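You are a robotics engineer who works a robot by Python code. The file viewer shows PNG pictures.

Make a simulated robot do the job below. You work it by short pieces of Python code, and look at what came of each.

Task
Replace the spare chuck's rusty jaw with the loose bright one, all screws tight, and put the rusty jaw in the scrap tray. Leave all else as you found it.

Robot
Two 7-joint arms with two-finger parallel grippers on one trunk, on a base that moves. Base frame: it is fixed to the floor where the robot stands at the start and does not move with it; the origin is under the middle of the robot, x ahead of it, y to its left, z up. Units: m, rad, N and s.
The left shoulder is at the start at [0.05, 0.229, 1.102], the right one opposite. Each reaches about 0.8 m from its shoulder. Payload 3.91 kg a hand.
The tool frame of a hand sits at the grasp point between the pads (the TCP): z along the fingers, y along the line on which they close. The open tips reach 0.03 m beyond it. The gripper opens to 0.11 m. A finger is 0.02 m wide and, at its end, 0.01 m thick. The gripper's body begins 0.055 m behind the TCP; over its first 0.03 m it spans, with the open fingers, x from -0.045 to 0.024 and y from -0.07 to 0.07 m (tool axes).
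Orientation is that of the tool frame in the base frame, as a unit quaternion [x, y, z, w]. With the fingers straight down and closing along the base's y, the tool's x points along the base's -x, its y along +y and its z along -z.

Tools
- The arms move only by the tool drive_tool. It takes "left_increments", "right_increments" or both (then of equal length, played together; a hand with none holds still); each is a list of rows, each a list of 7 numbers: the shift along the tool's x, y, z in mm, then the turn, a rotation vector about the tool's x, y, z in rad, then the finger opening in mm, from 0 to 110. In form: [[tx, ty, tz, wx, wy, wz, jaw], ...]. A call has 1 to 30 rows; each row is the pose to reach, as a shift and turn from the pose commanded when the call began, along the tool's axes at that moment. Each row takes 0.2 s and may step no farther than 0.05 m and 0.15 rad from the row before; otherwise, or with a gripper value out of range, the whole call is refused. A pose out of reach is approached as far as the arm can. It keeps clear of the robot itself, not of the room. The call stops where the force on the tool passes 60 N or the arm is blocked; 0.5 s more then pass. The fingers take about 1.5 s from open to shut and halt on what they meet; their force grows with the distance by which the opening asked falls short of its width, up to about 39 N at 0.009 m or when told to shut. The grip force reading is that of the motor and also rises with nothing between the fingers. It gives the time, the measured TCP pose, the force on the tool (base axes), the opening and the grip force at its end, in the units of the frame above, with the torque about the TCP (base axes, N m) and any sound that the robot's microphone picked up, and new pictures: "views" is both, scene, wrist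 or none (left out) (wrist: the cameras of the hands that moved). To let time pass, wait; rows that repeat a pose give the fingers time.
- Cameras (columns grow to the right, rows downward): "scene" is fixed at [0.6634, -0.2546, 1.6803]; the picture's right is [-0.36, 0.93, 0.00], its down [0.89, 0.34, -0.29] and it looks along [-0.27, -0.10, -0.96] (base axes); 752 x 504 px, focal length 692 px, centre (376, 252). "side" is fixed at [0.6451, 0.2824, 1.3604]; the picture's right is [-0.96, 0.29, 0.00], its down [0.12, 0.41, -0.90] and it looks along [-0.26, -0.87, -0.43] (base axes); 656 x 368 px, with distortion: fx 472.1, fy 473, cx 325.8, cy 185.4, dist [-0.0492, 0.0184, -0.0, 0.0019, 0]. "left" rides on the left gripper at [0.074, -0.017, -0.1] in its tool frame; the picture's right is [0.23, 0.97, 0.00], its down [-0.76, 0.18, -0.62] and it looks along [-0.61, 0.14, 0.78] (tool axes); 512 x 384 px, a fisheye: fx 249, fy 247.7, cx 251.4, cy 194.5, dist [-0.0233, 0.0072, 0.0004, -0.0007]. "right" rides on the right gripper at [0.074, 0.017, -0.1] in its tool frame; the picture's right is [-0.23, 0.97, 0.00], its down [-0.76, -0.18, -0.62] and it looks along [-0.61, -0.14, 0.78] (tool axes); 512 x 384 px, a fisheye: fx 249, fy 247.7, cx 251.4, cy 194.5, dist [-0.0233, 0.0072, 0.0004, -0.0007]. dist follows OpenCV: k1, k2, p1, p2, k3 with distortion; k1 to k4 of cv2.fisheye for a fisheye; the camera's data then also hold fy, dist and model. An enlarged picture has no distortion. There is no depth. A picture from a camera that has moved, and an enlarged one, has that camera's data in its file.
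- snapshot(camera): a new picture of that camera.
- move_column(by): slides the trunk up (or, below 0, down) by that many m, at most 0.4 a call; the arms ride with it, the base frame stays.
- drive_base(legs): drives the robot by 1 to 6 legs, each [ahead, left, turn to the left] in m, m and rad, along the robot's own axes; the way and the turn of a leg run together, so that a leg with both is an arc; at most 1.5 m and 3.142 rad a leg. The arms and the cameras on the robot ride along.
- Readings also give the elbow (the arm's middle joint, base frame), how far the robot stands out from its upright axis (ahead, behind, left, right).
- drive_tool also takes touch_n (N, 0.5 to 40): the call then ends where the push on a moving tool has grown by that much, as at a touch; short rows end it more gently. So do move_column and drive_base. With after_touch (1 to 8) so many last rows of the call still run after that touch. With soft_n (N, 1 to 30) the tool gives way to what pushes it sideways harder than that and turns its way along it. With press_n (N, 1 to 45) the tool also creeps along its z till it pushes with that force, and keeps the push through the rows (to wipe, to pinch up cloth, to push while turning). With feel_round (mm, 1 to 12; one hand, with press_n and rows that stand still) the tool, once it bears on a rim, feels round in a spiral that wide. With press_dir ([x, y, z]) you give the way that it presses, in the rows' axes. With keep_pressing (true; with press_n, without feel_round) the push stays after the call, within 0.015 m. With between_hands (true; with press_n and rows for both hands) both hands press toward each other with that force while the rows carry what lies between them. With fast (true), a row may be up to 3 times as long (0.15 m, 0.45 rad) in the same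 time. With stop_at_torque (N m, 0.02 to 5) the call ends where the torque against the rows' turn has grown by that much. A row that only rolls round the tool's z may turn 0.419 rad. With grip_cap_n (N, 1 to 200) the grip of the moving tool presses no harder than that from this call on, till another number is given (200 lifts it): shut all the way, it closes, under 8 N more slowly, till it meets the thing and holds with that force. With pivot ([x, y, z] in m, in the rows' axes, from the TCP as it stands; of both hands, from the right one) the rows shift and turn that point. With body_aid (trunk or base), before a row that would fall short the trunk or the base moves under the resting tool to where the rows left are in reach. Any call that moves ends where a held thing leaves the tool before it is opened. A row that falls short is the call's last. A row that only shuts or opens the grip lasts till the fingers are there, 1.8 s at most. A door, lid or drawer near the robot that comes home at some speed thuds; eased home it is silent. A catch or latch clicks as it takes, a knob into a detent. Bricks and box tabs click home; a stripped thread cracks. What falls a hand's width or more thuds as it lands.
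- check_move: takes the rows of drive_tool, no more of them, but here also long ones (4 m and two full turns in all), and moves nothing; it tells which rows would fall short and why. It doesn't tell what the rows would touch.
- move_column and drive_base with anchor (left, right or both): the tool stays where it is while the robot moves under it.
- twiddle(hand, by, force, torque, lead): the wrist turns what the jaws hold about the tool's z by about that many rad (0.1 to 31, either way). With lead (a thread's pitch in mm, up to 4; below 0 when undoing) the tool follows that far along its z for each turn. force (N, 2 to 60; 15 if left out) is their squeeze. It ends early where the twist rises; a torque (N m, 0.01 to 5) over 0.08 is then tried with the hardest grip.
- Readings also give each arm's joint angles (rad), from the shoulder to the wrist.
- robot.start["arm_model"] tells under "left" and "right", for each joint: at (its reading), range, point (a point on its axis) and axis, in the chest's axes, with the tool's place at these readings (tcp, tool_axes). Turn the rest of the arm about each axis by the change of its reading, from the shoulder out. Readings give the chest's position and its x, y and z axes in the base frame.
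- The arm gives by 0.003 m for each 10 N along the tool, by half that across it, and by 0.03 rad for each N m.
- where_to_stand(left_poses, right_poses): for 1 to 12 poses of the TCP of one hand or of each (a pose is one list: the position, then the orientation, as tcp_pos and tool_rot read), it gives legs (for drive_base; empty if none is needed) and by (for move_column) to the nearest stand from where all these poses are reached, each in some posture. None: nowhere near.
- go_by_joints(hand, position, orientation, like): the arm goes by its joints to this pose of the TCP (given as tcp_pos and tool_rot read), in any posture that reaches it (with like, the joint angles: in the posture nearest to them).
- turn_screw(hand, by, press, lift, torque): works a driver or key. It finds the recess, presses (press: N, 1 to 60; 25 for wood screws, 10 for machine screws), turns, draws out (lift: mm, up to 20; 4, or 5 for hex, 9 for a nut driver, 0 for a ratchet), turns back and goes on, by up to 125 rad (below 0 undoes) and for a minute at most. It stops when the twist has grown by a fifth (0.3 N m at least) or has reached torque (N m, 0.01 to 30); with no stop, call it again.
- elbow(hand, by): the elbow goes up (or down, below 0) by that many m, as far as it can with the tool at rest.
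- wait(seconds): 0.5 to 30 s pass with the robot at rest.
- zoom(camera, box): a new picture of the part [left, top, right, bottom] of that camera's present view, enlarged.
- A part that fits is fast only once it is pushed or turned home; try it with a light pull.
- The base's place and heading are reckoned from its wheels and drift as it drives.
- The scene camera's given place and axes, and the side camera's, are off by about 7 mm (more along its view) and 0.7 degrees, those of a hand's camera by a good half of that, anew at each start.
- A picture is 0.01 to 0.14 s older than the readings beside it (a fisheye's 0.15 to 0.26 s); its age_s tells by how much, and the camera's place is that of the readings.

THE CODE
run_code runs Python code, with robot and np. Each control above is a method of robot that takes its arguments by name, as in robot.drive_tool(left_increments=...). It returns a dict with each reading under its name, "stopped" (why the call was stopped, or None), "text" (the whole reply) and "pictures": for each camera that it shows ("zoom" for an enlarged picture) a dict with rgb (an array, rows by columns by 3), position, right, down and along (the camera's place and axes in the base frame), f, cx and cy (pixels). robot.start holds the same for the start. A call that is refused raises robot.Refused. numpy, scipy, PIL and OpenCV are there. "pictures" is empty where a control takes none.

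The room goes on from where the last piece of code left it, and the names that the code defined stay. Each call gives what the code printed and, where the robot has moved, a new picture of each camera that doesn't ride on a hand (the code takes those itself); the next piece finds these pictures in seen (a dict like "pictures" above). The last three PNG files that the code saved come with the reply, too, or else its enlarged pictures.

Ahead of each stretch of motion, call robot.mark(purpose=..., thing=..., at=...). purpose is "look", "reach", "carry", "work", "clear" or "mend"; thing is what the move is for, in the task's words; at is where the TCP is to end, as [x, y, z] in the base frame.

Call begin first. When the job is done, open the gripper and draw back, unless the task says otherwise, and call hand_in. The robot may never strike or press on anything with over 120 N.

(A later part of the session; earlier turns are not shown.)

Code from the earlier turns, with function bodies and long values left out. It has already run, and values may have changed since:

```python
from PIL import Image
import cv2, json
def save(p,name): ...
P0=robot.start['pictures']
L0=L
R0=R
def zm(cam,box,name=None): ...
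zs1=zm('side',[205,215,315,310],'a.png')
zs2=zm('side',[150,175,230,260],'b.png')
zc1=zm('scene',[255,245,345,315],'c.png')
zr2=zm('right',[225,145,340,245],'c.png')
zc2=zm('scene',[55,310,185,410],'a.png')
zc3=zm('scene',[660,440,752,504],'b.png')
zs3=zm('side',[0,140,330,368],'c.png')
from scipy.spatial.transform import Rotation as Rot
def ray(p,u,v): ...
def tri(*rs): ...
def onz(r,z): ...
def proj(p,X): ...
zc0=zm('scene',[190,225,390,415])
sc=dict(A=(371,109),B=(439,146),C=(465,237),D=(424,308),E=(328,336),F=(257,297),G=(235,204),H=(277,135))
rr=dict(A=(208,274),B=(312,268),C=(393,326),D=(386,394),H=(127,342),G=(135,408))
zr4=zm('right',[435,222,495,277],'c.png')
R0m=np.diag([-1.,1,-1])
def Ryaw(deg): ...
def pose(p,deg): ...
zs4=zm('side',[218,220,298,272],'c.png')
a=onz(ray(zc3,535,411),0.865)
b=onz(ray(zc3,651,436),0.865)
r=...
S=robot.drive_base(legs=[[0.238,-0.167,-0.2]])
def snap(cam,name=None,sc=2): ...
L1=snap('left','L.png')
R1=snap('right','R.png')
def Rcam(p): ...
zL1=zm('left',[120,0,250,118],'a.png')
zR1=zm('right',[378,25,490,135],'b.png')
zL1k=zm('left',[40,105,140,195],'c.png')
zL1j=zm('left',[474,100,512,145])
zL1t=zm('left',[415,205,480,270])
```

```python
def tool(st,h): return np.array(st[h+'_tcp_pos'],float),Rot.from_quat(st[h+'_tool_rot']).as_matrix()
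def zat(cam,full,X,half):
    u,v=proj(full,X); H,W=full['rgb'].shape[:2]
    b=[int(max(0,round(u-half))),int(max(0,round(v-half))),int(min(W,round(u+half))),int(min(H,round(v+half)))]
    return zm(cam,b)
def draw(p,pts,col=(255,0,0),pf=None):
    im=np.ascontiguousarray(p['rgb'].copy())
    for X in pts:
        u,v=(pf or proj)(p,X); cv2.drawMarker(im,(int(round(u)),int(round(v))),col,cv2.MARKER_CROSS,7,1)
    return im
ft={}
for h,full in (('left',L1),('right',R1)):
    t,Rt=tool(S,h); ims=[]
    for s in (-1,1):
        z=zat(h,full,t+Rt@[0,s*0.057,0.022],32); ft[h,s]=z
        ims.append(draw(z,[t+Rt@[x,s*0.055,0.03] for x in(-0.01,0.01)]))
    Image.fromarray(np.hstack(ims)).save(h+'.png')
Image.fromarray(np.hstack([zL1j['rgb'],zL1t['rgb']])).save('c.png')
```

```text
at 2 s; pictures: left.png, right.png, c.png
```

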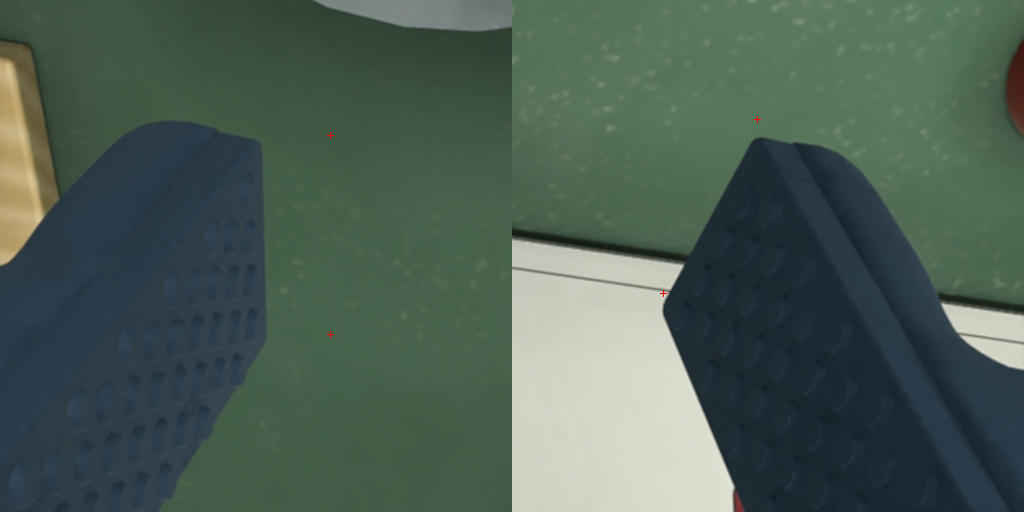

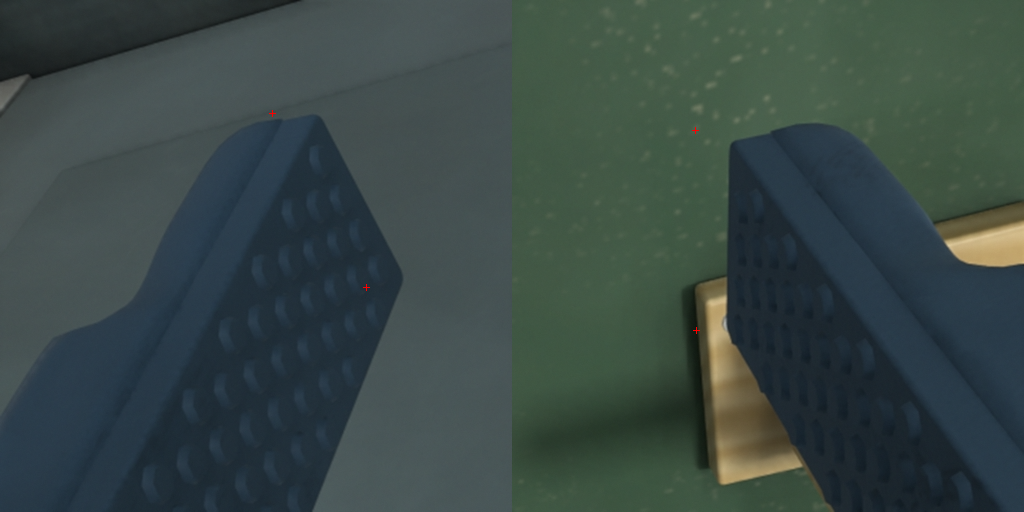

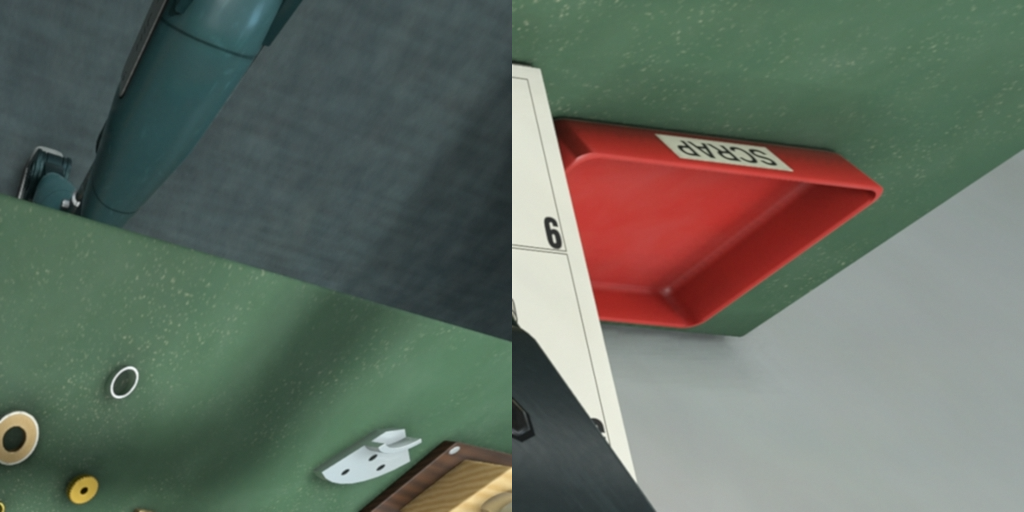

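```python
from scipy.optimize import least_squares
def ortho(M):
    U,_,Vt=np.linalg.svd(M); return U@Vt
MNT={'left':(np.array([0.074,-0.0174,-0.1003]),ortho(np.array([[0.2286,0.9735,0],[-0.7611,0.1788,-0.6236],[-0.6071,0.1425,0.7818]]).T)),
     'right':(np.array([0.074,0.0174,-0.1003]),ortho(np.array([[-0.2286,0.9735,0],[-0.7611,-0.1788,-0.6236],[-0.6071,-0.1425,0.7818]]).T)),
     'scene':(zc0['position'],Rcam(zc0)),'side':(zs1['position'],Rcam(zs1))}
shots={'scene':dict(cam='scene',t=np.zeros(3),R=np.eye(3),pre=True),'side':dict(cam='side',t=np.zeros(3),R=np.eye(3),pre=True)}
def mkshot(name,h,st,p,pre=False):
    t1,Ra=tool(st,h); Rb=Rcam(p)@MNT[h][1].T; Rm=ortho(Ra+Rb); t2=p['position']-Rm@MNT[h][0]
    shots[name]=dict(cam=h,t=(t1+t2)/2,R=Rm,pre=pre)
mkshot('R0','right',robot.start,R0,True);mkshot('L0','left',robot.start,L0,True);mkshot('L1','left',S,L1);mkshot('R1','right',S,R1)
def cdir(p,u,v): return Rcam(p).T@ray(p,u,v)[1]
obs=[];tobs=[];PTS={}
def add(shot,name,p,uv,sig=0.0002): obs.append((shot,name,cdir(p,*uv),sig))
def blob(p,uv,rad,dark=True):
    im=p['rgb'][:,:,0].astype(float); u,v=uv
    for it in range(3):
        yy,xx=np.mgrid[:im.shape[0],:im.shape[1]]; d=np.hypot(xx-u,yy-v)
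        inn=np.median(im[d<rad*0.4]); out=np.median(im[(d>rad*0.9)&(d<rad)])
        th=inn+(0.45 if not dark else min(0.45,22/max(abs(out-inn),1)))*(out-inn)
        m=((im<th) if dark else (im>th))&(d<rad)
        m=cv2.morphologyEx(m.astype(np.uint8),cv2.MORPH_CLOSE,np.ones((3,3),np.uint8))
        cs,_=cv2.findContours(m,cv2.RETR_EXTERNAL,cv2.CHAIN_APPROX_NONE); c=cv2.convexHull(max(cs,key=cv2.contourArea))
        M=cv2.moments(c); u,v=M['m10']/M['m00'],M['m01']/M['m00']
    return np.array([u,v])
for h,s,x,uv in [('left',-1,1,(261,142)),('left',-1,-1,(267,340)),('left',1,1,(244,137)),('left',1,-1,(149,310)),('right',-1,1,(319,113)),('right',-1,-1,(404,277)),('right',1,1,(219,142)),('right',1,-1,(215,332))]:
    tobs.append((h,x,s,cdir(ft[h,s],*uv)))
sets=[('scene',zc0,sc,20),('side',zs4,dict(A=(515,105),B=(524,179),C=(404,258),D=(252,271),E=(126,213),F=(131,136),G=(253,66),H=(390,55)),33),
('R0',zr2,rr,25),('L1',zL1,dict(A=(226,127),B=(341,152),C=(427,286),D=(418,394),E=(341,460),F=(253,446),G=(164,349),H=(145,230)),30),
('R1',zR1,dict(A=(244,356),B=(299,339),C=(324,373),D=(300,421),E=(248,465),F=(205,476),G=(178,454),H=(189,413)),16)]
for sh,p,d,rad in sets:
    for k,uv in d.items():
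        b=blob(p,uv,rad); 
        if np.linalg.norm(b-uv)>3: print(sh,k,uv,b)
        add(sh,k,p,b if sh!='R1' else uv,0.0002 if sh!='R1' else 0.0005)
for sh,p,k,uv in [('scene',zc0,'b1',(318,54)),('side',zs4,'b1',(593,201)),('R0',zr2,'b1',(58,127)),('L1',zL1,'b1',(130,33)),('R1',zR1,'b1',(128,349)),
 ('scene',zc0,'b2',(423,457)),('side',zs1,'b2',(166,334)),('L1',zL1,'b2',(464,484)),
 ('scene',zc2,'k1',(400,122)),('side',zs2,'k1',(392,243)),('L1',zL1k,'k1',(293,195)),('scene',zc2,'k2',(517,409)),('side',zs2,'k2',(282,323)),
 ('side',zs2,'kh',(327.5,205)),('L1',zL1k,'kh',(328,287))]: add(sh,k,p,uv,0.0004)
for sh,p,k,uv,sg in [('R0',zr4,'t1',(362,192),.002),('L1',zL1t,'t1',(371,191),.002),('R0',zr4,'t2',(230,291),.003),('L1',zL1t,'t2',(181,328),.003),
 ('scene',P0['scene'],'sh',(231,454),.0015),('side',P0['side'],'sh',(162,290),.0015),('L1',L1,'sh',(199.5,163),.0015),('R1',R1,'sh',(431,159),.0015),
 ('scene',P0['scene'],'ring',(410,387),.001),('L1',L1,'ring',(326,73),.001),('side',zs3,'ring',(438,318),.001)]: add(sh,k,p,uv,sg)
CAL={c:np.zeros(6) for c in MNT}; CAL['odo']=np.zeros(3); CAL['pad']=np.zeros(3); SN={}
def mount(c,C=None):
    C=C or CAL; return MNT[c][0]+C[c][:3],MNT[c][1]@Rot.from_rotvec(C[c][3:]).as_matrix()
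def campose(sh,C=None,N=None):
    C=C or CAL; N=SN if N is None else N; s=shots[sh]; o,Rc=mount(s['cam'],C); t,Rt=s['t'],s['R']
    if sh in N: t=t+N[sh][:3]; Rt=Rot.from_rotvec(N[sh][3:]).as_matrix()@Rt
    o=t+Rt@o; Rc=Rt@Rc
    if s['pre']:
        Rz=Rot.from_rotvec([0,0,C['odo'][2]]).as_matrix(); c0=np.array([0.22,-0.19,0]); o=c0+Rz@(o-c0)+[C['odo'][0],C['odo'][1],0]; Rc=Rz@Rc
    return o,Rc
def cray(sh,p,u,v):
    o,Rc=campose(sh); return o,Rc@cdir(p,u,v)
def cproj(sh,p,X):
    o,Rc=campose(sh); c=Rc.T@(np.array(X)-o); return proj(p,p['position']+Rcam(p)@c)
def tray_(h,p,u,v):
    o,Rc=mount(h); return o,Rc@cdir(p,u,v)
def tproj(h,p,X):
    o,Rc=mount(h); c=Rc.T@(np.array(X)-o); return proj(p,p['position']+Rcam(p)@c)
def BA(verbose=True):
    names=sorted({o[1] for o in obs}); names=[n for n in names if len({o[0] for o in obs if o[1]==n})>1]
    hs=sorted({o[0] for o in obs if shots[o[0]]['cam'] in('left','right')})
    for n in names:
        if n not in PTS: PTS[n]=tri(*[(campose(o[0])[0],campose(o[0])[1]@o[2]) for o in obs if o[1]==n])[0]
    ck=['left','right','scene','side','odo','pad']
    x0=np.concatenate([CAL[c] for c in ck]+[SN.get(s,np.zeros(6)) for s in hs]+[PTS[n] for n in names])
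    def unpack(x):
        i=0;C={};N={};P={}
        for c in ck: n=len(CAL[c]);C[c]=x[i:i+n];i+=n
        for s in hs: N[s]=x[i:i+6];i+=6
        for n in names: P[n]=x[i:i+3];i+=3
        return C,N,P
    def res(x):
        C,N,P=unpack(x); r=[]; cp={s:campose(s,C,N) for s in {o[0] for o in obs}}
        for sh,n,d,sg in obs:
            if n in P: o,Rc=cp[sh]; r.append(np.cross(P[n]-o,Rc@d)/sg)
        for h,xs,s,d in tobs:
            o,Rc=mount(h,C); r.append(np.cross(np.array([xs*(0.01+C['pad'][0]),s*(0.0555+C['pad'][1]),0.03+C['pad'][2]])-o,Rc@d)/0.0002)
        for c in('left','right'): r.append(C[c]/([.003]*3+[.006]*3))
        for c in('scene','side'): r.append(C[c]/([.007]*3+[.01]*3))
        r.append(C['odo']/[.005,.005,.01]); r.append(C['pad']/[.0005,.0005,.0006])
        for s in hs: r.append(N[s]/([.0004]*3+[.0015]*3))
        zz=np.array([P[k][2] for k in 'ABCDEFGH']); r.append((zz-zz.mean())/0.0001)
        return np.concatenate(r)
    sol=least_squares(res,x0,x_scale=0.001); C,N,P=unpack(sol.x); CAL.update(C);SN.update(N);PTS.update(P)
    sd_=unpack(np.sqrt(np.diag(np.linalg.inv(sol.jac.T@sol.jac))))
    if verbose:
        print('cost',2*sol.cost,'n',len(obs))
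        for c in ck: print(c,C[c]*1000)
        for n in names: print(n,P[n],(sd_[2][n]*1000).round(1))
        for sh,n,d,sg in obs:
            if n in P:
                o,Rc=campose(sh); e=np.linalg.norm(np.cross(P[n]-o,Rc@d))
                if e>2.5*sg: print('out',sh,n,e)
BA()
```

```text
R0 A (208, 274) [207.9122 270.2108]
R0 B (312, 268) [309.8986 264.0842]
R0 C (393, 326) [391.0406 322.8781]
R0 D (386, 394) [383.3687 389.5958]
R0 H (127, 342) [128.4654 338.2754]
R0 G (135, 408) [135.4919 403.9164]
cost 49.20395845914777 n 64
left [-2.2463  1.6755  5.1915  1.5602  6.536   1.9531]
right [  3.1051  -1.007   -2.2805 -10.4619  -2.9884  -5.745 ]
scene [ 6.1658 -1.3062  9.2245 -8.5012 -3.169   5.305 ]
side [-2.0038 -3.6796 -1.8503  3.3812 -6.6232  0.3042]
odo [-0.8768  2.0972 -6.3636]
pad [-0.3255  0.1743 -0.0616]
A [ 0.5095 -0.4257  0.9303] [0.8 0.5 1.5]
B [ 0.5145 -0.392   0.9303] [0.8 0.5 1.5]
C [ 0.5476 -0.3675  0.9303] [0.8 0.5 1.5]
D [ 0.5813 -0.3725  0.9303] [0.8 0.5 1.5]
E [ 0.606  -0.4054  0.9303] [0.9 0.5 1.5]
F [ 0.601  -0.4392  0.9303] [0.9 0.5 1.5]
G [ 0.568  -0.4639  0.9303] [0.8 0.5 1.5]
H [ 0.5342 -0.4588  0.9303] [0.8 0.5 1.5]
b1 [ 0.4802 -0.4731  0.8682] [0.8 0.6 1.6]
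b2 [ 0.635  -0.3578  0.8683] [1.  0.7 1.7]
k1 [ 0.6422 -0.5908  0.8685] [1.1 1.1 1.8]
k2 [ 0.6932 -0.5358  0.868 ] [1.2 1.1 1.8]
kh [ 0.6679 -0.5631  0.9083] [1.2 1.3 1.8]
ring [ 0.5821 -0.2506  0.8698] [1.1 1.  2. ]
sh [ 0.7242 -0.4177  0.8637] [1.5 1.1 2.1]
t1 [0.8505 0.1985 0.8926] [ 8.1 11.1  5.9]
t2 [0.9759 0.1732 0.8965] [17.5 17.6  9.5]
at 2 s; pictures: none, as the robot has not moved
```

```python
def orange(p):
    hsv=cv2.cvtColor(p['rgb'],cv2.COLOR_RGB2HSV)
    m=((hsv[...,0]<16)&(hsv[...,0]>5)&(hsv[...,1]>175)&(hsv[...,2]>110)).astype(np.uint8)
    m=cv2.morphologyEx(m,cv2.MORPH_OPEN,np.ones((3,3),np.uint8))
    cs,_=cv2.findContours(m,cv2.RETR_EXTERNAL,cv2.CHAIN_APPROX_NONE); return cv2.convexHull(max(cs,key=cv2.contourArea))[:,0].astype(float)
def supports(rayf,hull,n=36):
    out=[]
    for a in np.linspace(0,2*np.pi,n,endpoint=False):
        nn=np.array([np.cos(a),np.sin(a)]);q=hull[np.argmax(hull@nn)]+0.5*nn;tt=np.array([-nn[1],nn[0]])
        o,d1=rayf(*q);_,d2=rayf(*(q+10*tt));_,d3=rayf(*(q+10*nn));N=np.cross(d1,d2);N/=np.linalg.norm(N);N*=np.sign(N@d3);out.append((N,N@o))
    return out
h1=orange(zc2);h2=orange(zs2);print(h1.min(0),h1.max(0),h2.min(0),h2.max(0))
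sup=supports(lambda u,v:cray('scene',zc2,u,v),h1,72)+supports(lambda u,v:cray('side',zs2,u,v),h2,72)
def rs(x):
    Rb=Rot.from_rotvec(x[3:6]).as_matrix()
    return np.array([N@x[:3]+np.abs(Rb.T@N)@(x[6:9]-x[9])+x[9]-d for N,d in sup])*1000
s=least_squares(rs,[0.668,-0.563,0.968,0,0,-0.145,0.008,0.045,0.008,0.003],x_scale=0.001);print(s.x,np.abs(s.fun).max())
KEY=s.x.copy()
# jaw geometry
Cc=np.mean([PTS[k] for k in 'ABCDEFGH'],0); ex=(PTS['E']+PTS['F']-PTS['A']-PTS['B']);ex[2]=0;ex/=np.linalg.norm(ex);ey=np.cross([0,0,1],ex);print(Cc,np.degrees(np.arctan2(ex[1],ex[0])))
def loc(X): d=X-Cc; return np.array([d@ex,d@ey,X[2],np.hypot(d[0],d[1])])
for nm,a,b,c in [('plate corner',(609,353),(521,252),(423,186)),('rib outer top',(397,396),(413,165),(344,262)),('rib inner top',(369,403),(398,159),(334,271)),('pin hole',(348,274),(469,156),(289,193)),('inner corner',(311,436),(361,145),(321,292))]:
    X,e=tri(cray('scene',zc1,*a),cray('side',zs4,*b),cray('L1',zL1,*c));print(nm,loc(X),e)
o,d=cray('side',zs4,520,283); X=tri(cray('scene',zc1,609,353),cray('side',zs4,521,252))[0]; print('plate bottom',tri((o,d),(X,np.array([0,0,1.]))))
for uv in [(524,169),(404,247)]: print('head top',tri(cray('side',zs4,*uv),(PTS['B' if uv[0]>500 else 'C'],np.array([0,0,1.]))))
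print('board corner',tri(cray('scene',zc0,430,478),cray('side',zs1,150,349)),tri(cray('side',zs1,150,363),(tri(cray('scene',zc0,430,478),cray('side',zs1,150,349))[0],np.array([0,0,1.]))))
print('sheet top',tri(cray('side',P0['side'],29,150),cray('R1',R1,470.5,313.5)))
print('sheet bottom left',onz(cray('L1',L1,421,200),0.864))
```

```text
[109.  79.] [483. 326.] [280.  31.] [335. 142.]
[ 0.668  -0.5633  0.9677 -0.0238 -0.0264 -0.1424  0.0076  0.0421  0.0073  0.0045] 1.1883924140608793
[ 0.5577 -0.4156  0.9303] -8.35291198993682
plate corner [-0.0432  0.0423  0.9265  0.0605] [0.0003 0.0005 0.0003]
rib outer top [-0.0199  0.0193  0.938   0.0278] [0.0005 0.0007 0.0003]
rib inner top [-0.0168  0.0161  0.938   0.0233] [0.0004 0.0004 0.0003]
pin hole [-0.0342  0.0002  0.9275  0.0342] [0.0001 0.0001 0.0001]
inner corner [-0.0089  0.0115  0.9394  0.0146] [0.0015 0.0005 0.0017]
plate bottom (array([ 0.5211, -0.3673,  0.9183]), array([0.0001, 0.0001]))
head top (array([ 0.5143, -0.392 ,  0.9331]), array([0.0001, 0.0001]))
head top (array([ 0.5475, -0.3674,  0.9332]), array([0., 0.]))
board corner (array([ 0.6423, -0.3518,  0.867 ]), array([0., 0.])) (array([ 0.6427, -0.3518,  0.8599]), array([0.0004, 0.0004]))
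sheet top (array([ 0.8721, -0.4411,  1.125 ]), array([0.0002, 0.0002]))
sheet bottom left [ 0.7906 -0.0017  0.864 ]
at 2 s; pictures: none, as the robot has not moved
```

```python
from scipy.interpolate import PchipInterpolator
def yawof(Rm): 
    M=Rm@R0m.T; return np.degrees(np.arctan2(M[1,0]-M[0,1],M[0,0]+M[1,1]))
def cur(h):
    p=robot.snapshot(camera=h)['pictures'][h]; mkshot('_'+h,h,S,p); s=shots['_'+h]; return s['t'],s['R']
JAW={'left':110,'right':110}
def plan(h,pts,dyaw=None,yaw=None,jaw=None,n=None,step=0.04,astep=0.13,win=(0,1),Rend=None,blend=0.04,start=None):
    """rows along a polyline with rounded corners; yaw: end yaw (dyaw: hint for the way round)"""
    t0,Ra=start or cur(h); y0=yawof(Ra)
    if Rend is not None: yaw=yawof(Rend)
    if yaw is None: dy=0; Rend=Ra
    else:
        dy=(yaw-y0-(dyaw or 0)+180)%360-180+(dyaw or 0)
        if Rend is None: Rend=Ryaw(yaw)
    ta=Rot.from_matrix(Ryaw(y0).T@Ra).as_rotvec(); tb=Rot.from_matrix(Ryaw(y0+dy).T@Rend).as_rotvec()
    W=[t0]+[np.array(p,float) for p in pts]; D=[W[0]]
    for i in range(1,len(W)-1):
        a,b,c=W[i-1],W[i],W[i+1]; la,lc=np.linalg.norm(a-b),np.linalg.norm(c-b)
        p0=b+(a-b)/la*min(blend,la/2); p2=b+(c-b)/lc*min(blend,lc/2)
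        D+=[(1-u)**2*p0+2*u*(1-u)*b+u*u*p2 for u in np.linspace(0,1,12)]
    D=np.array(D+[W[-1]]); sl=np.r_[0,np.cumsum(np.linalg.norm(np.diff(D,axis=0),axis=1))]; Ltot=max(sl[-1],1e-9)
    if n is None: n=int(np.ceil(max(Ltot/step,abs(np.radians(dy))/astep/(win[1]-win[0]),0.5)))+1
    w=np.ones(n)
    if n>2: w[0]=w[-1]=0.5
    us=np.cumsum(w)/w.sum(); j0=JAW[h]; j1=j0 if jaw is None else jaw; rows=[]; prev=np.zeros(3)
    for u in us:
        p=np.array([np.interp(u*Ltot,sl,D[:,k]) for k in range(3)]); a=np.clip((u-win[0])/(win[1]-win[0]),0,1)
        Rm=Ryaw(y0+a*dy)@Rot.from_rotvec((1-a)*ta+a*tb).as_matrix(); rv=Rot.from_matrix(Ra.T@Rm).as_rotvec()
        if np.linalg.norm(rv-prev)>3: rv=rv-2*np.pi*rv/np.linalg.norm(rv)
        prev=rv; rows.append([*map(float,Ra.T@(p-t0)*1000),*map(float,rv),float(j0+(j1-j0)*u)])
    return rows
def brief(r,hs=('left','right')):
    print('stopped:',r['stopped'],'| clock',r['clock'])
    for h in hs: print(h,r[h+'_tcp_pos'],'yaw %.1f'%yawof(tool(r,h)[1]),'z',tool(r,h)[1][:,2].round(3),'F',r[h+'_ft_force'],'T',r[h+'_ft_torque'],'w',r[h+'_grip_width'],'gf',r[h+'_finger_force'],'q',r[h+'_joint angles'])
    for l in r['text'].split('\n'):
        if not l.startswith(('left_','right_','clock','trunk t','robot x','stands','chest')): print('  >',l)
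def go(left=None,right=None,**kw):
    global S
    a={}
    if left is not None: a['left_increments']=left
    if right is not None: a['right_increments']=right
    S=robot.drive_tool(**a,**kw)
    if left is not None: JAW['left']=left[-1][6]
    if right is not None: JAW['right']=right[-1][6]
    brief(S,[h for h,v in(('left',left),('right',right)) if v is not None]); return S
rr_=plan('right',[[0.668,-0.5633,1.035]],yaw=81.8,jaw=45)
ll_=plan('left',[[0.54,-0.135,1.05]],yaw=-25,jaw=60,n=len(rr_))
c=robot.check_move(left_increments=ll_,right_increments=rr_);print(len(rr_),c['text'])
```

```text
14 every row is in reach
at 2 s; pictures: scene, side
```

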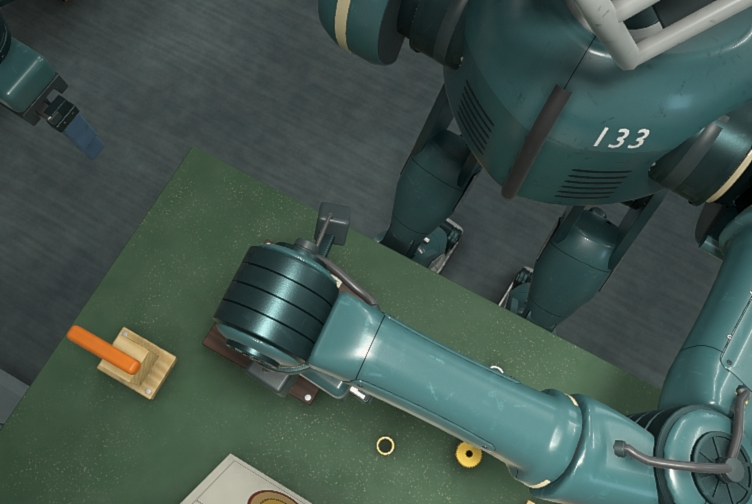

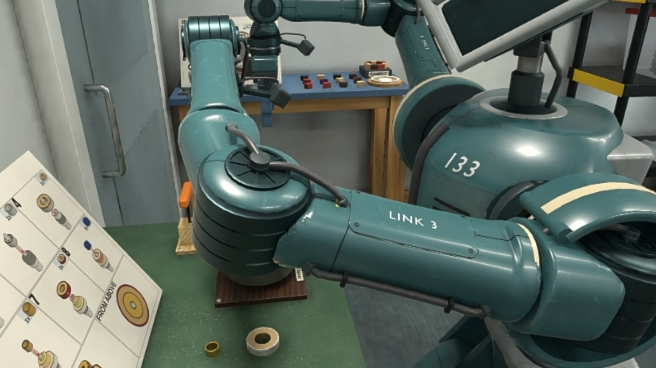

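```python
rr_=plan('right',[[0.668,-0.5633,1.06],[0.668,-0.5633,1.02]],yaw=81.8,jaw=40)
ll_=plan('left',[[0.54,-0.135,1.05]],yaw=-25,jaw=22,n=len(rr_))
robot.mark(purpose='reach',thing='hex key',at=[0.668,-0.5633,0.956])
go(ll_,rr_)
L2=snap('left','L.png');R2=snap('right','R.png')
mkshot('L2','left',S,L2);mkshot('R2','right',S,R2)
zR2=zat('right',R2,[0.668,-0.5633,0.95],75)
Rb=Rot.from_rotvec([0,0,KEY[5]]).as_matrix()
kp=[KEY[:3]+Rb@[x,y,0] for x in(-0.0076,0.0076) for y in(-0.042,0,0.042)]
Image.fromarray(draw(zR2,kp+[PTS[k] for k in('k1','k2','kh')],(0,255,255),lambda p,X:cproj('R2',p,X))).save('c.png')
```

```text
stopped: None | clock 5.4
left [0.5388, -0.1372, 1.0491] yaw -24.8 z [-0.001 -0.004 -1.   ] F [-0.4, 0.5, -0.1] T [-0.02, -0.01, -0.01] w 0.0224 gf 0.0 q [1.85, 0.702, -1.333, 2.225, -1.14, 1.756, -1.768]
right [0.6686, -0.5609, 1.0201] yaw 82.0 z [-0.005  0.003 -1.   ] F [0.1, -1.1, -0.2] T [-0.01, -0.02, 0.02] w 0.04 gf 0.1 q [-0.883, 2.484, 0.826, 1.456, 2.14, -1.396, -1.105]
  > left joints allow a turn about the tool's z of: [1.222, -5.411]
  > right joints allow a turn about the tool's z of: [4.014, -1.92]
at 5 s; pictures: scene, side, L.png, R.png, c.png
```

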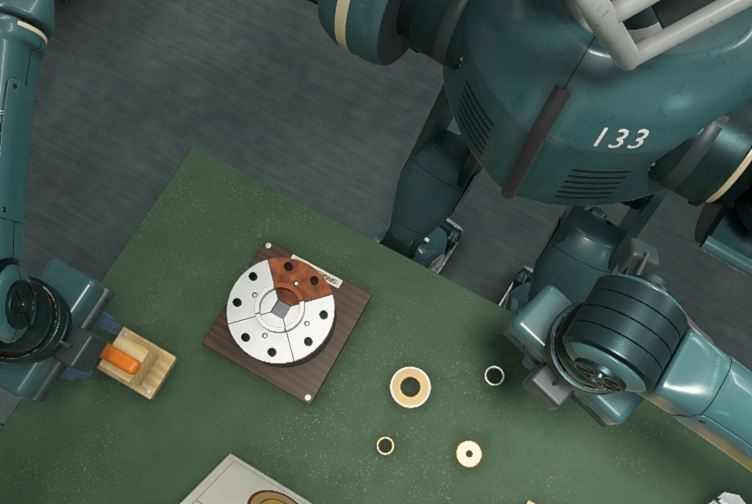

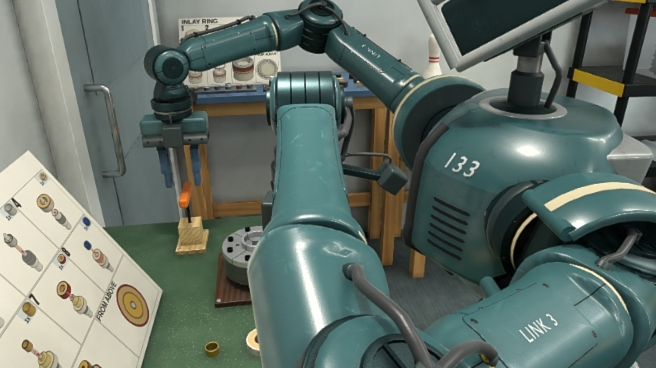

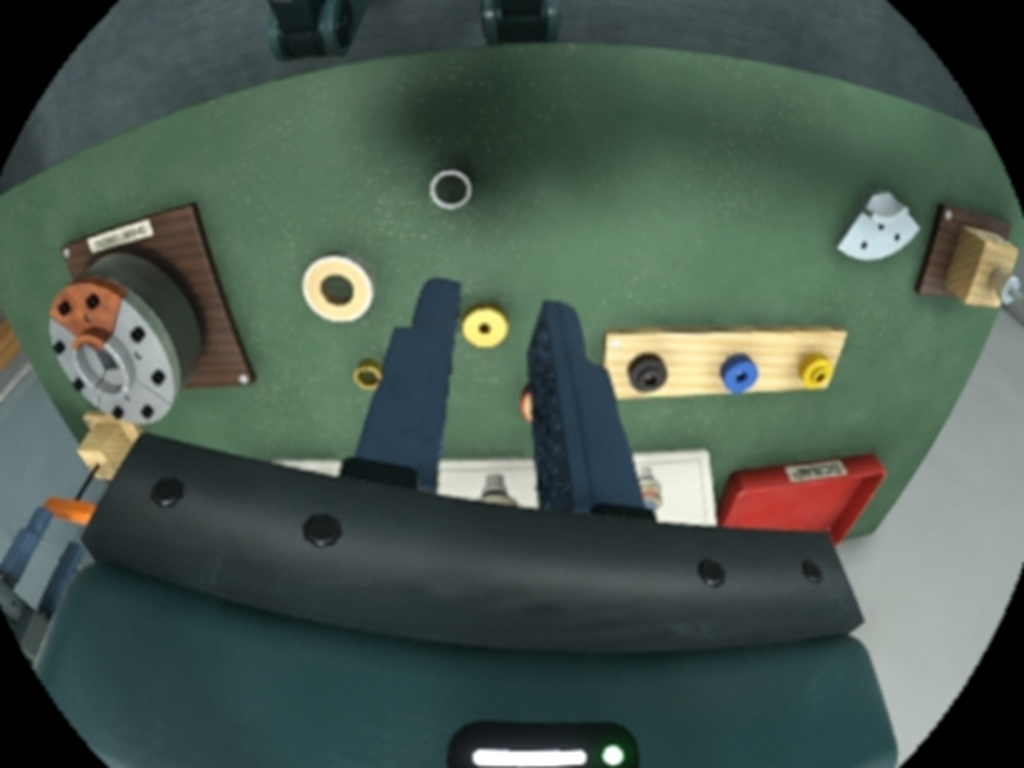

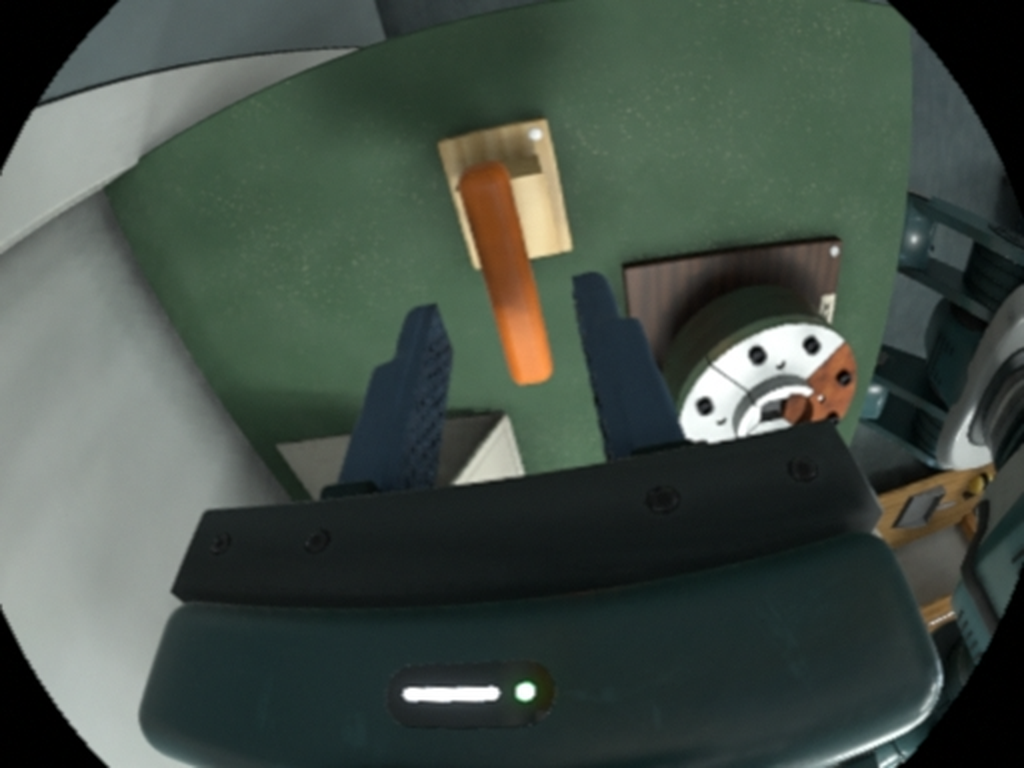

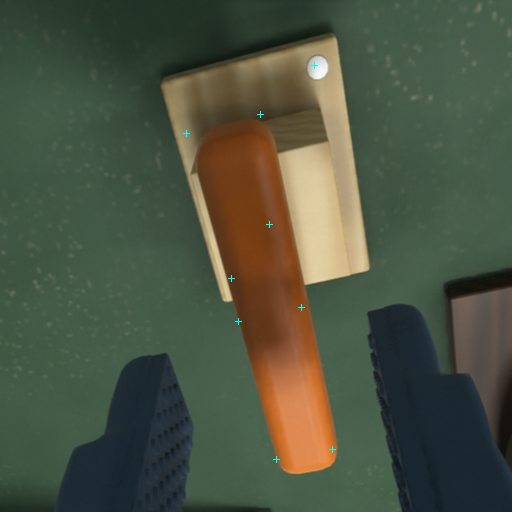

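```python
def autoadd(sh,h,full,names,half=14,show=True):
    ims=[]
    for k in names:
        z=zat(h,full,PTS[k],half); uv=cproj(sh,z,PTS[k]); o,Rc=campose(sh); c=Rc.T@(PTS[k]-o)
        dark=k in 'ABCDEFGH'; rad=(0.0085 if dark else 0.0065)*z['f']*np.linalg.norm(c)/c[2]**2
        b=blob(z,uv,rad,dark); add(sh,k,z,b,0.0002 if dark else 0.0004)
        im=z['rgb'].copy(); cv2.drawMarker(im,tuple(int(v) for v in b),(255,0,0),0,30,3); cv2.drawMarker(im,tuple(int(v) for v in uv),(0,255,255),0,30,3); ims.append(cv2.resize(im,(200,200),interpolation=cv2.INTER_AREA))
    return np.hstack(ims)
a=autoadd('R2','right',R2,['A','F','G','H','b1','k1']); b=autoadd('L2','left',L2,['A','B','C','D','b1','b2'],10)
Image.fromarray(np.vstack([a,b])).save('a.png')
zL2j=zm('left',[414,92,464,136],'b.png'); zL2t=zm('left',[350,215,450,285],'c.png')
BA()
hsv=cv2.cvtColor(zR2['rgb'],cv2.COLOR_RGB2HSV); m=((hsv[...,0]<15)&(hsv[...,0]>4)&(hsv[...,1]>140)&(hsv[...,2]>70)).astype(np.uint8); m[:,360:]=0
m=cv2.morphologyEx(m,cv2.MORPH_OPEN,np.ones((3,3),np.uint8));cs,_=cv2.findContours(m,0,1);h3=cv2.convexHull(max(cs,key=cv2.contourArea))[:,0].astype(float);print(h3.min(0),h3.max(0))
sup=supports(lambda u,v:cray('scene',zc2,u,v),h1,72)+supports(lambda u,v:cray('side',zs2,u,v),h2,72)+supports(lambda u,v:cray('R2',zR2,u,v),h3,72)
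s=least_squares(rs,KEY,x_scale=0.001,loss='soft_l1',f_scale=0.3);print(s.x,np.abs(s.fun).max());KEY=s.x.copy()
print(shots['R2']['t'],SN['R2'])
```

```text
cost 62.935803122649915 n 76
left [-1.883   1.6415  4.4276  2.2754  6.4172  0.8133]
right [ 3.3471 -0.7406 -3.0183 -9.482  -4.3021 -5.697 ]
scene [ 6.6306 -1.6303  8.1852 -6.0509 -2.4369  5.5985]
side [-2.4186 -5.2028 -2.7168  4.865  -5.5896 -0.2608]
odo [-1.132   1.1276 -4.0594]
pad [-0.2762  0.4857 -0.0188]
A [ 0.5086 -0.4261  0.9315] [0.5 0.4 0.9]
B [ 0.5136 -0.3925  0.9315] [0.5 0.4 0.9]
C [ 0.5465 -0.3679  0.9315] [0.5 0.3 0.9]
D [ 0.5802 -0.3728  0.9314] [0.5 0.4 0.9]
E [ 0.6049 -0.4056  0.9315] [0.4 0.4 0.9]
F [ 0.5999 -0.4393  0.9315] [0.4 0.4 0.9]
G [ 0.567  -0.464   0.9315] [0.4 0.4 0.9]
H [ 0.5333 -0.4591  0.9315] [0.5 0.4 0.9]
b1 [ 0.4794 -0.4733  0.87  ] [0.5 0.4 1. ]
b2 [ 0.6336 -0.3581  0.8695] [0.5 0.5 1.1]
k1 [ 0.6412 -0.5903  0.8701] [0.5 0.5 1.2]
k2 [ 0.6919 -0.5355  0.8695] [0.6 0.8 1.3]
kh [ 0.6669 -0.5629  0.9096] [0.6 1.1 1.3]
ring [ 0.5807 -0.2513  0.871 ] [0.8 0.8 1.6]
sh [ 0.7228 -0.4178  0.8648] [1.  1.  1.7]
t1 [0.8478 0.197  0.8931] [ 7.9 10.8  5.8]
t2 [0.9727 0.1718 0.8969] [17.3 17.3  9.5]
[197. 120.] [336. 472.]
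[ 0.667  -0.5628  0.9689  0.0118 -0.012  -0.1414  0.0077  0.0417  0.0087  0.0044] 1.9659155342243162
[ 0.6679 -0.561   1.0205] [ 0.0002  0.     -0.0001 -0.0002 -0.0004 -0.0011]
at 5 s; pictures: a.png, b.png, c.png
```

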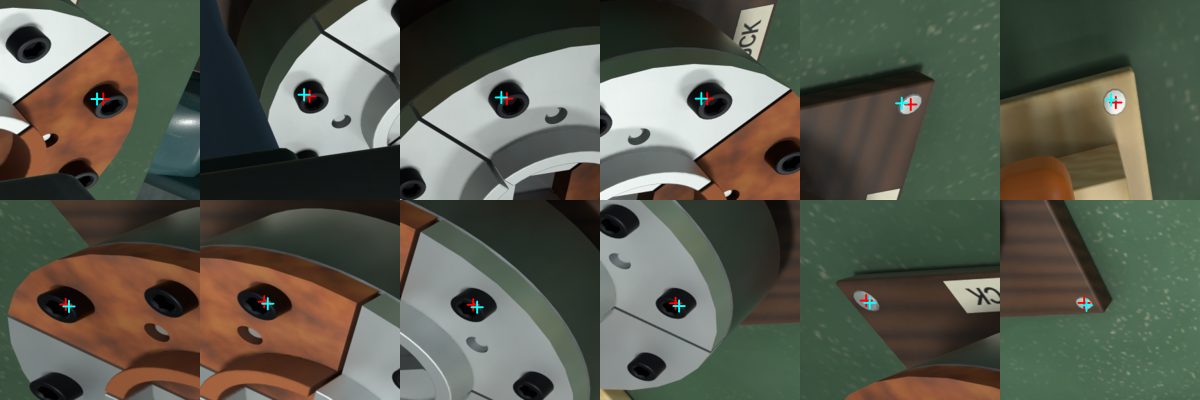

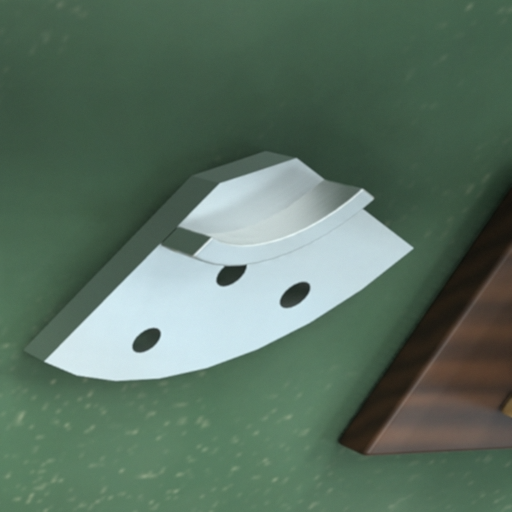

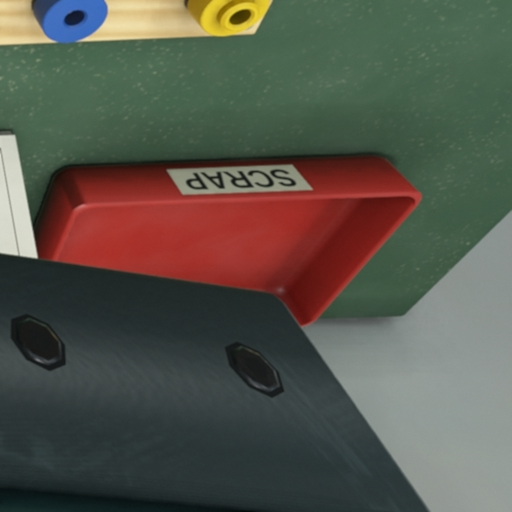

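```python
KG=np.array([0.6669,-0.5629,0.957])
robot.mark(purpose='reach',thing='hex key',at=KG.tolist())
rows=plan('right',[KG],yaw=81.8,jaw=28,step=0.02)
go(right=rows)
t,Rt=cur('right');print(t,Rt[:,2],yawof(Rt))
```

```text
stopped: None | clock 6.9
right [0.6686, -0.5651, 0.9553] yaw 81.2 z [ 0.005 -0.003 -1.   ] F [0.0, -0.4, 0.0] T [0.03, 0.0, 0.02] w 0.0279 gf 0.1 q [-0.976, 2.466, 0.782, 1.515, 2.068, -1.246, -1.059]
  > right joints allow a turn about the tool's z of: [4.014, -1.92]
[ 0.6686 -0.5645  0.9554] [ 0.0049 -0.003  -1.    ] 81.36401215800035
at 7 s; pictures: scene, side
```

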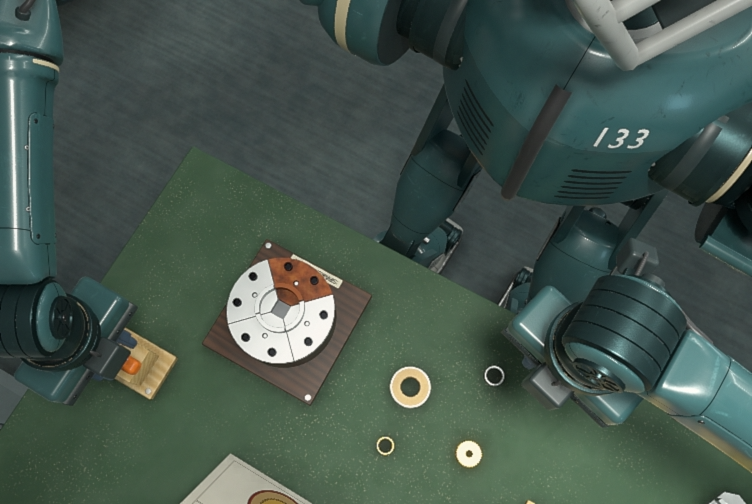

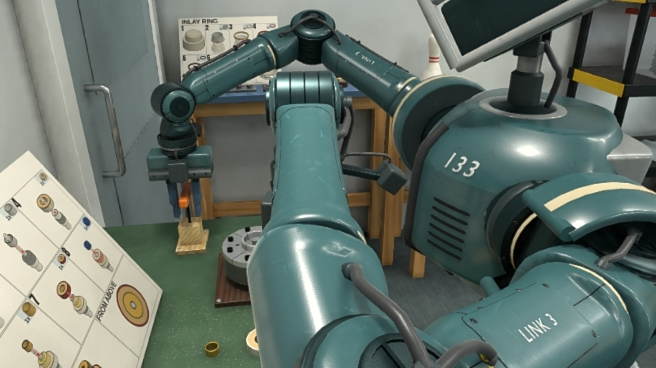

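```python
R3=snap('right','R.png');mkshot('R3','right',S,R3)
zR3=zat('right',R3,[0.668,-0.5633,0.93],90)
Rb=Rot.from_rotvec([0,0,KEY[5]]).as_matrix()
kp=[KEY[:3]+Rb@[x,y,0] for x in(-0.0076,0.0076) for y in(-0.042,0,0.042)]
Image.fromarray(draw(zR3,kp+[PTS[k] for k in('k1','k2','kh')],(0,255,255),lambda p,X:cproj('R3',p,X))).save('c.png')
a=autoadd('R3','right',R3,['b1','k1']);Image.fromarray(a).save('a.png');BA(False);print(SN['R3'],PTS['kh'],PTS['A'])
```

```text
[ 0.0002 -0.0004  0.0004  0.0003  0.0012  0.0003] [ 0.6664 -0.5624  0.9099] [ 0.5084 -0.4259  0.9316]
at 7 s; pictures: R.png, c.png, a.png
```

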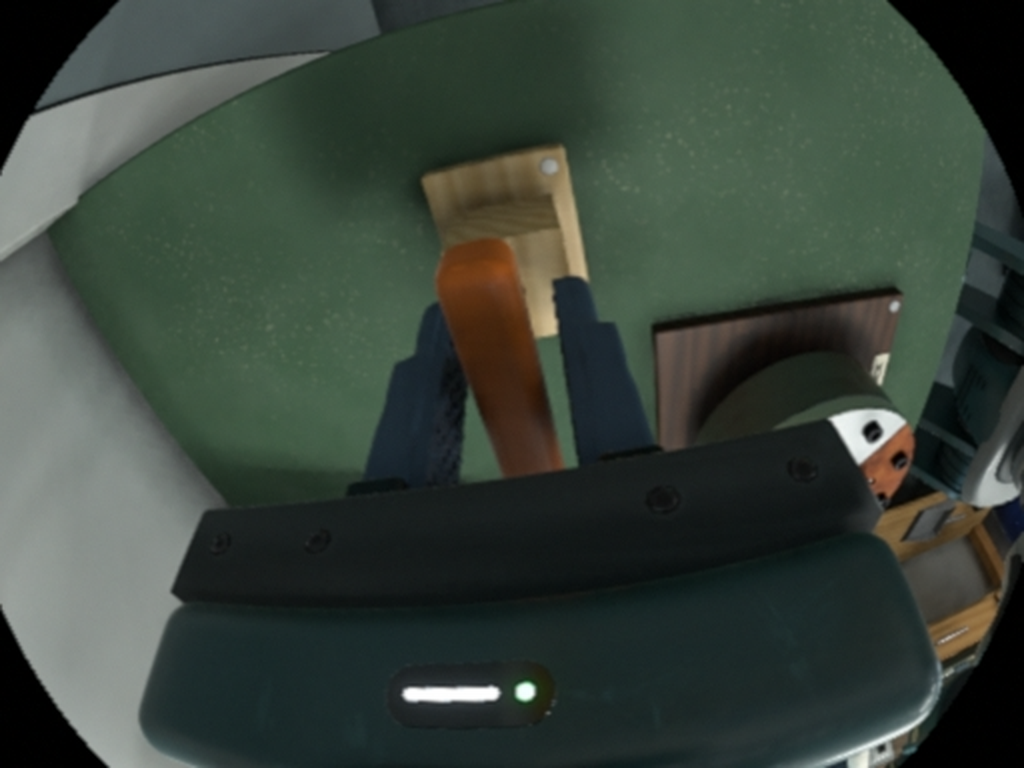

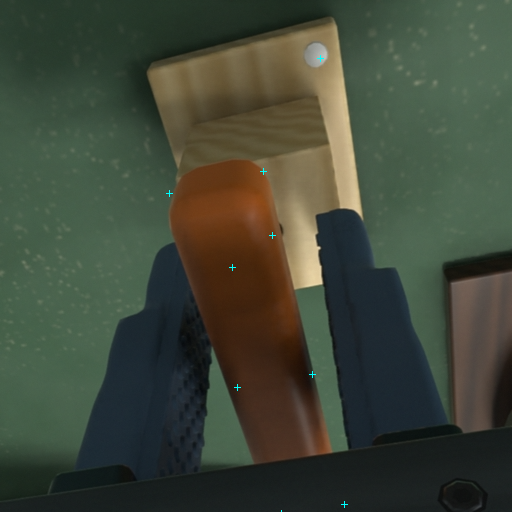

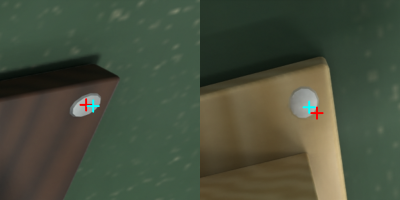

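```python
obs[:]=[o for o in obs if not(o[0]=='R3' and o[1]=='k1')]; add('R3','k1',zR3,(315.5,54.5),0.0004); BA(False); print(PTS['kh'],PTS['A'],PTS['B'])
rows=plan('right',[[0.6673,-0.5629,0.9554]],yaw=81.9,jaw=23,n=1)
rows+=[rows[-1][:6]+[0.]]
go(right=rows)
KHOME=cur('right');print(KHOME[0],KHOME[1][:,2],yawof(KHOME[1]))
R4=snap('right');mkshot('R4','right',S,R4); zR4=zat('right',R4,[0.668,-0.5633,0.93],70);save(zR4,'a.png')
zm('side',[140,165,230,260],'b.png')
```

```text
[ 0.6673 -0.563   0.9089] [ 0.5089 -0.4261  0.9309] [ 0.5138 -0.3924  0.931 ]
stopped: None | clock 7.5
right [0.6661, -0.5637, 0.9546] yaw 81.8 z [ 0.007 -0.002 -1.   ] F [0.1, 0.1, 0.4] T [-0.01, -0.01, 0.0] w 0.0152 gf 38.8 q [-0.972, 2.464, 0.782, 1.525, 2.066, -1.244, -1.061]
  > right joints allow a turn about the tool's z of: [4.014, -1.92]
[ 0.6661 -0.5631  0.9551] [ 0.0055 -0.002  -1.    ] 81.87483265695523
at 8 s; pictures: scene, side, a.png, b.png
```

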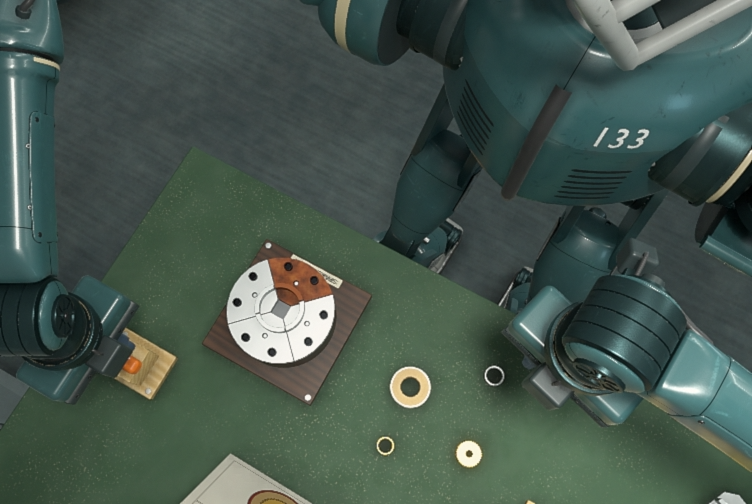

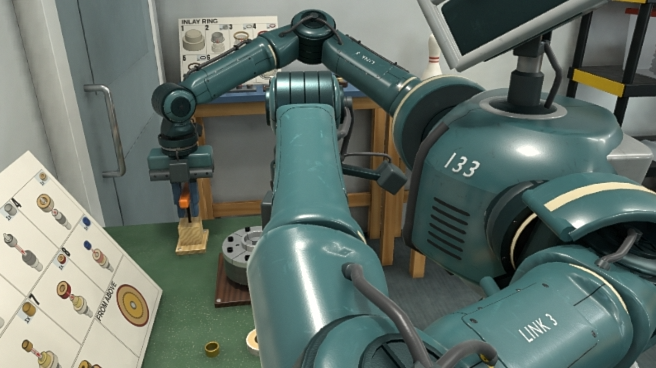

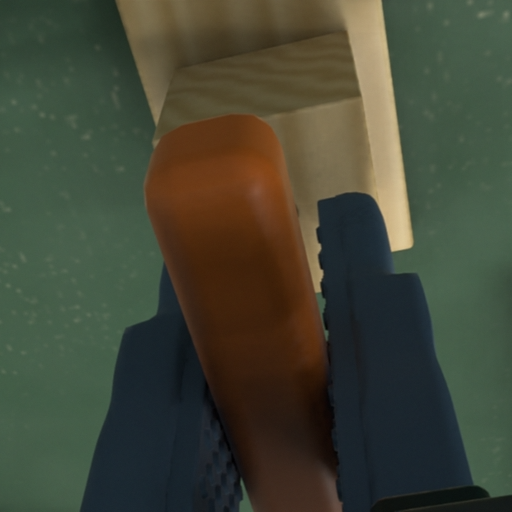

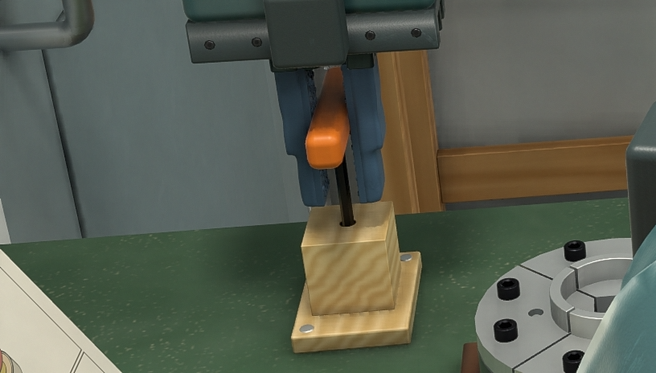

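```python
CMD={'right':(np.array([0.6658,-0.5635,0.956]),Ryaw(82.0)),'left':(np.array([0.54,-0.135,1.05]),Ryaw(-25))}
def go(left=None,right=None,**kw):
    global S
    a={h+'_increments':v for h,v in(('left',left),('right',right)) if v is not None}
    S=robot.drive_tool(**a,**kw); hs=[k.split('_')[0] for k in a]
    for h in hs:
        r=a[h+'_increments'][-1]; JAW[h]=r[6]; t,Rm=CMD[h]
        if S['stopped'] or 'press_n' in kw or 'soft_n' in kw: CMD[h]=cur(h)
        else: CMD[h]=(t+Rm@np.array(r[:3])/1000,Rm@Rot.from_rotvec(r[3:6]).as_matrix())
    brief(S,hs); return S
def P(h,pts,**kw): return plan(h,pts,start=CMD[h],**kw)
A=PTS['A'];B=PTS['B']
rows=P('right',[[0.6660,-0.5633,1.06],[A[0],A[1],1.06],[A[0],A[1],1.04]],yaw=82,blend=0.03,step=0.03)
c=robot.check_move(right_increments=rows);print(c['text'])
if 'every row' in c['text']:
    robot.mark(purpose='carry',thing='hex key',at=[A[0],A[1],1.03])
    go(right=rows)
    L3=snap('left','L.png');mkshot('L3','left',S,L3);R5=snap('right');mkshot('R5','right',S,R5)
    zl=zat('left',L3,A+[0,0,0.015],16);zr=zat('right',R5,A+[0,0.01,0.01],40)
    Image.fromarray(np.hstack([zl['rgb'],zr['rgb']])).save('a.png')
```

```text
every row is in reach
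stopped: None | clock 10.4
right [0.509, -0.426, 1.0394] yaw 81.8 z [-0.004  0.002 -1.   ] F [-0.3, 0.4, -0.7] T [-0.01, 0.01, -0.05] w 0.0152 gf 38.7 q [-0.606, 2.388, 0.949, 2.185, 2.192, -1.328, -0.51]
  > right joints allow a turn about the tool's z of: [3.665, -2.618]
at 10 s; pictures: scene, side, L.png, a.png
```

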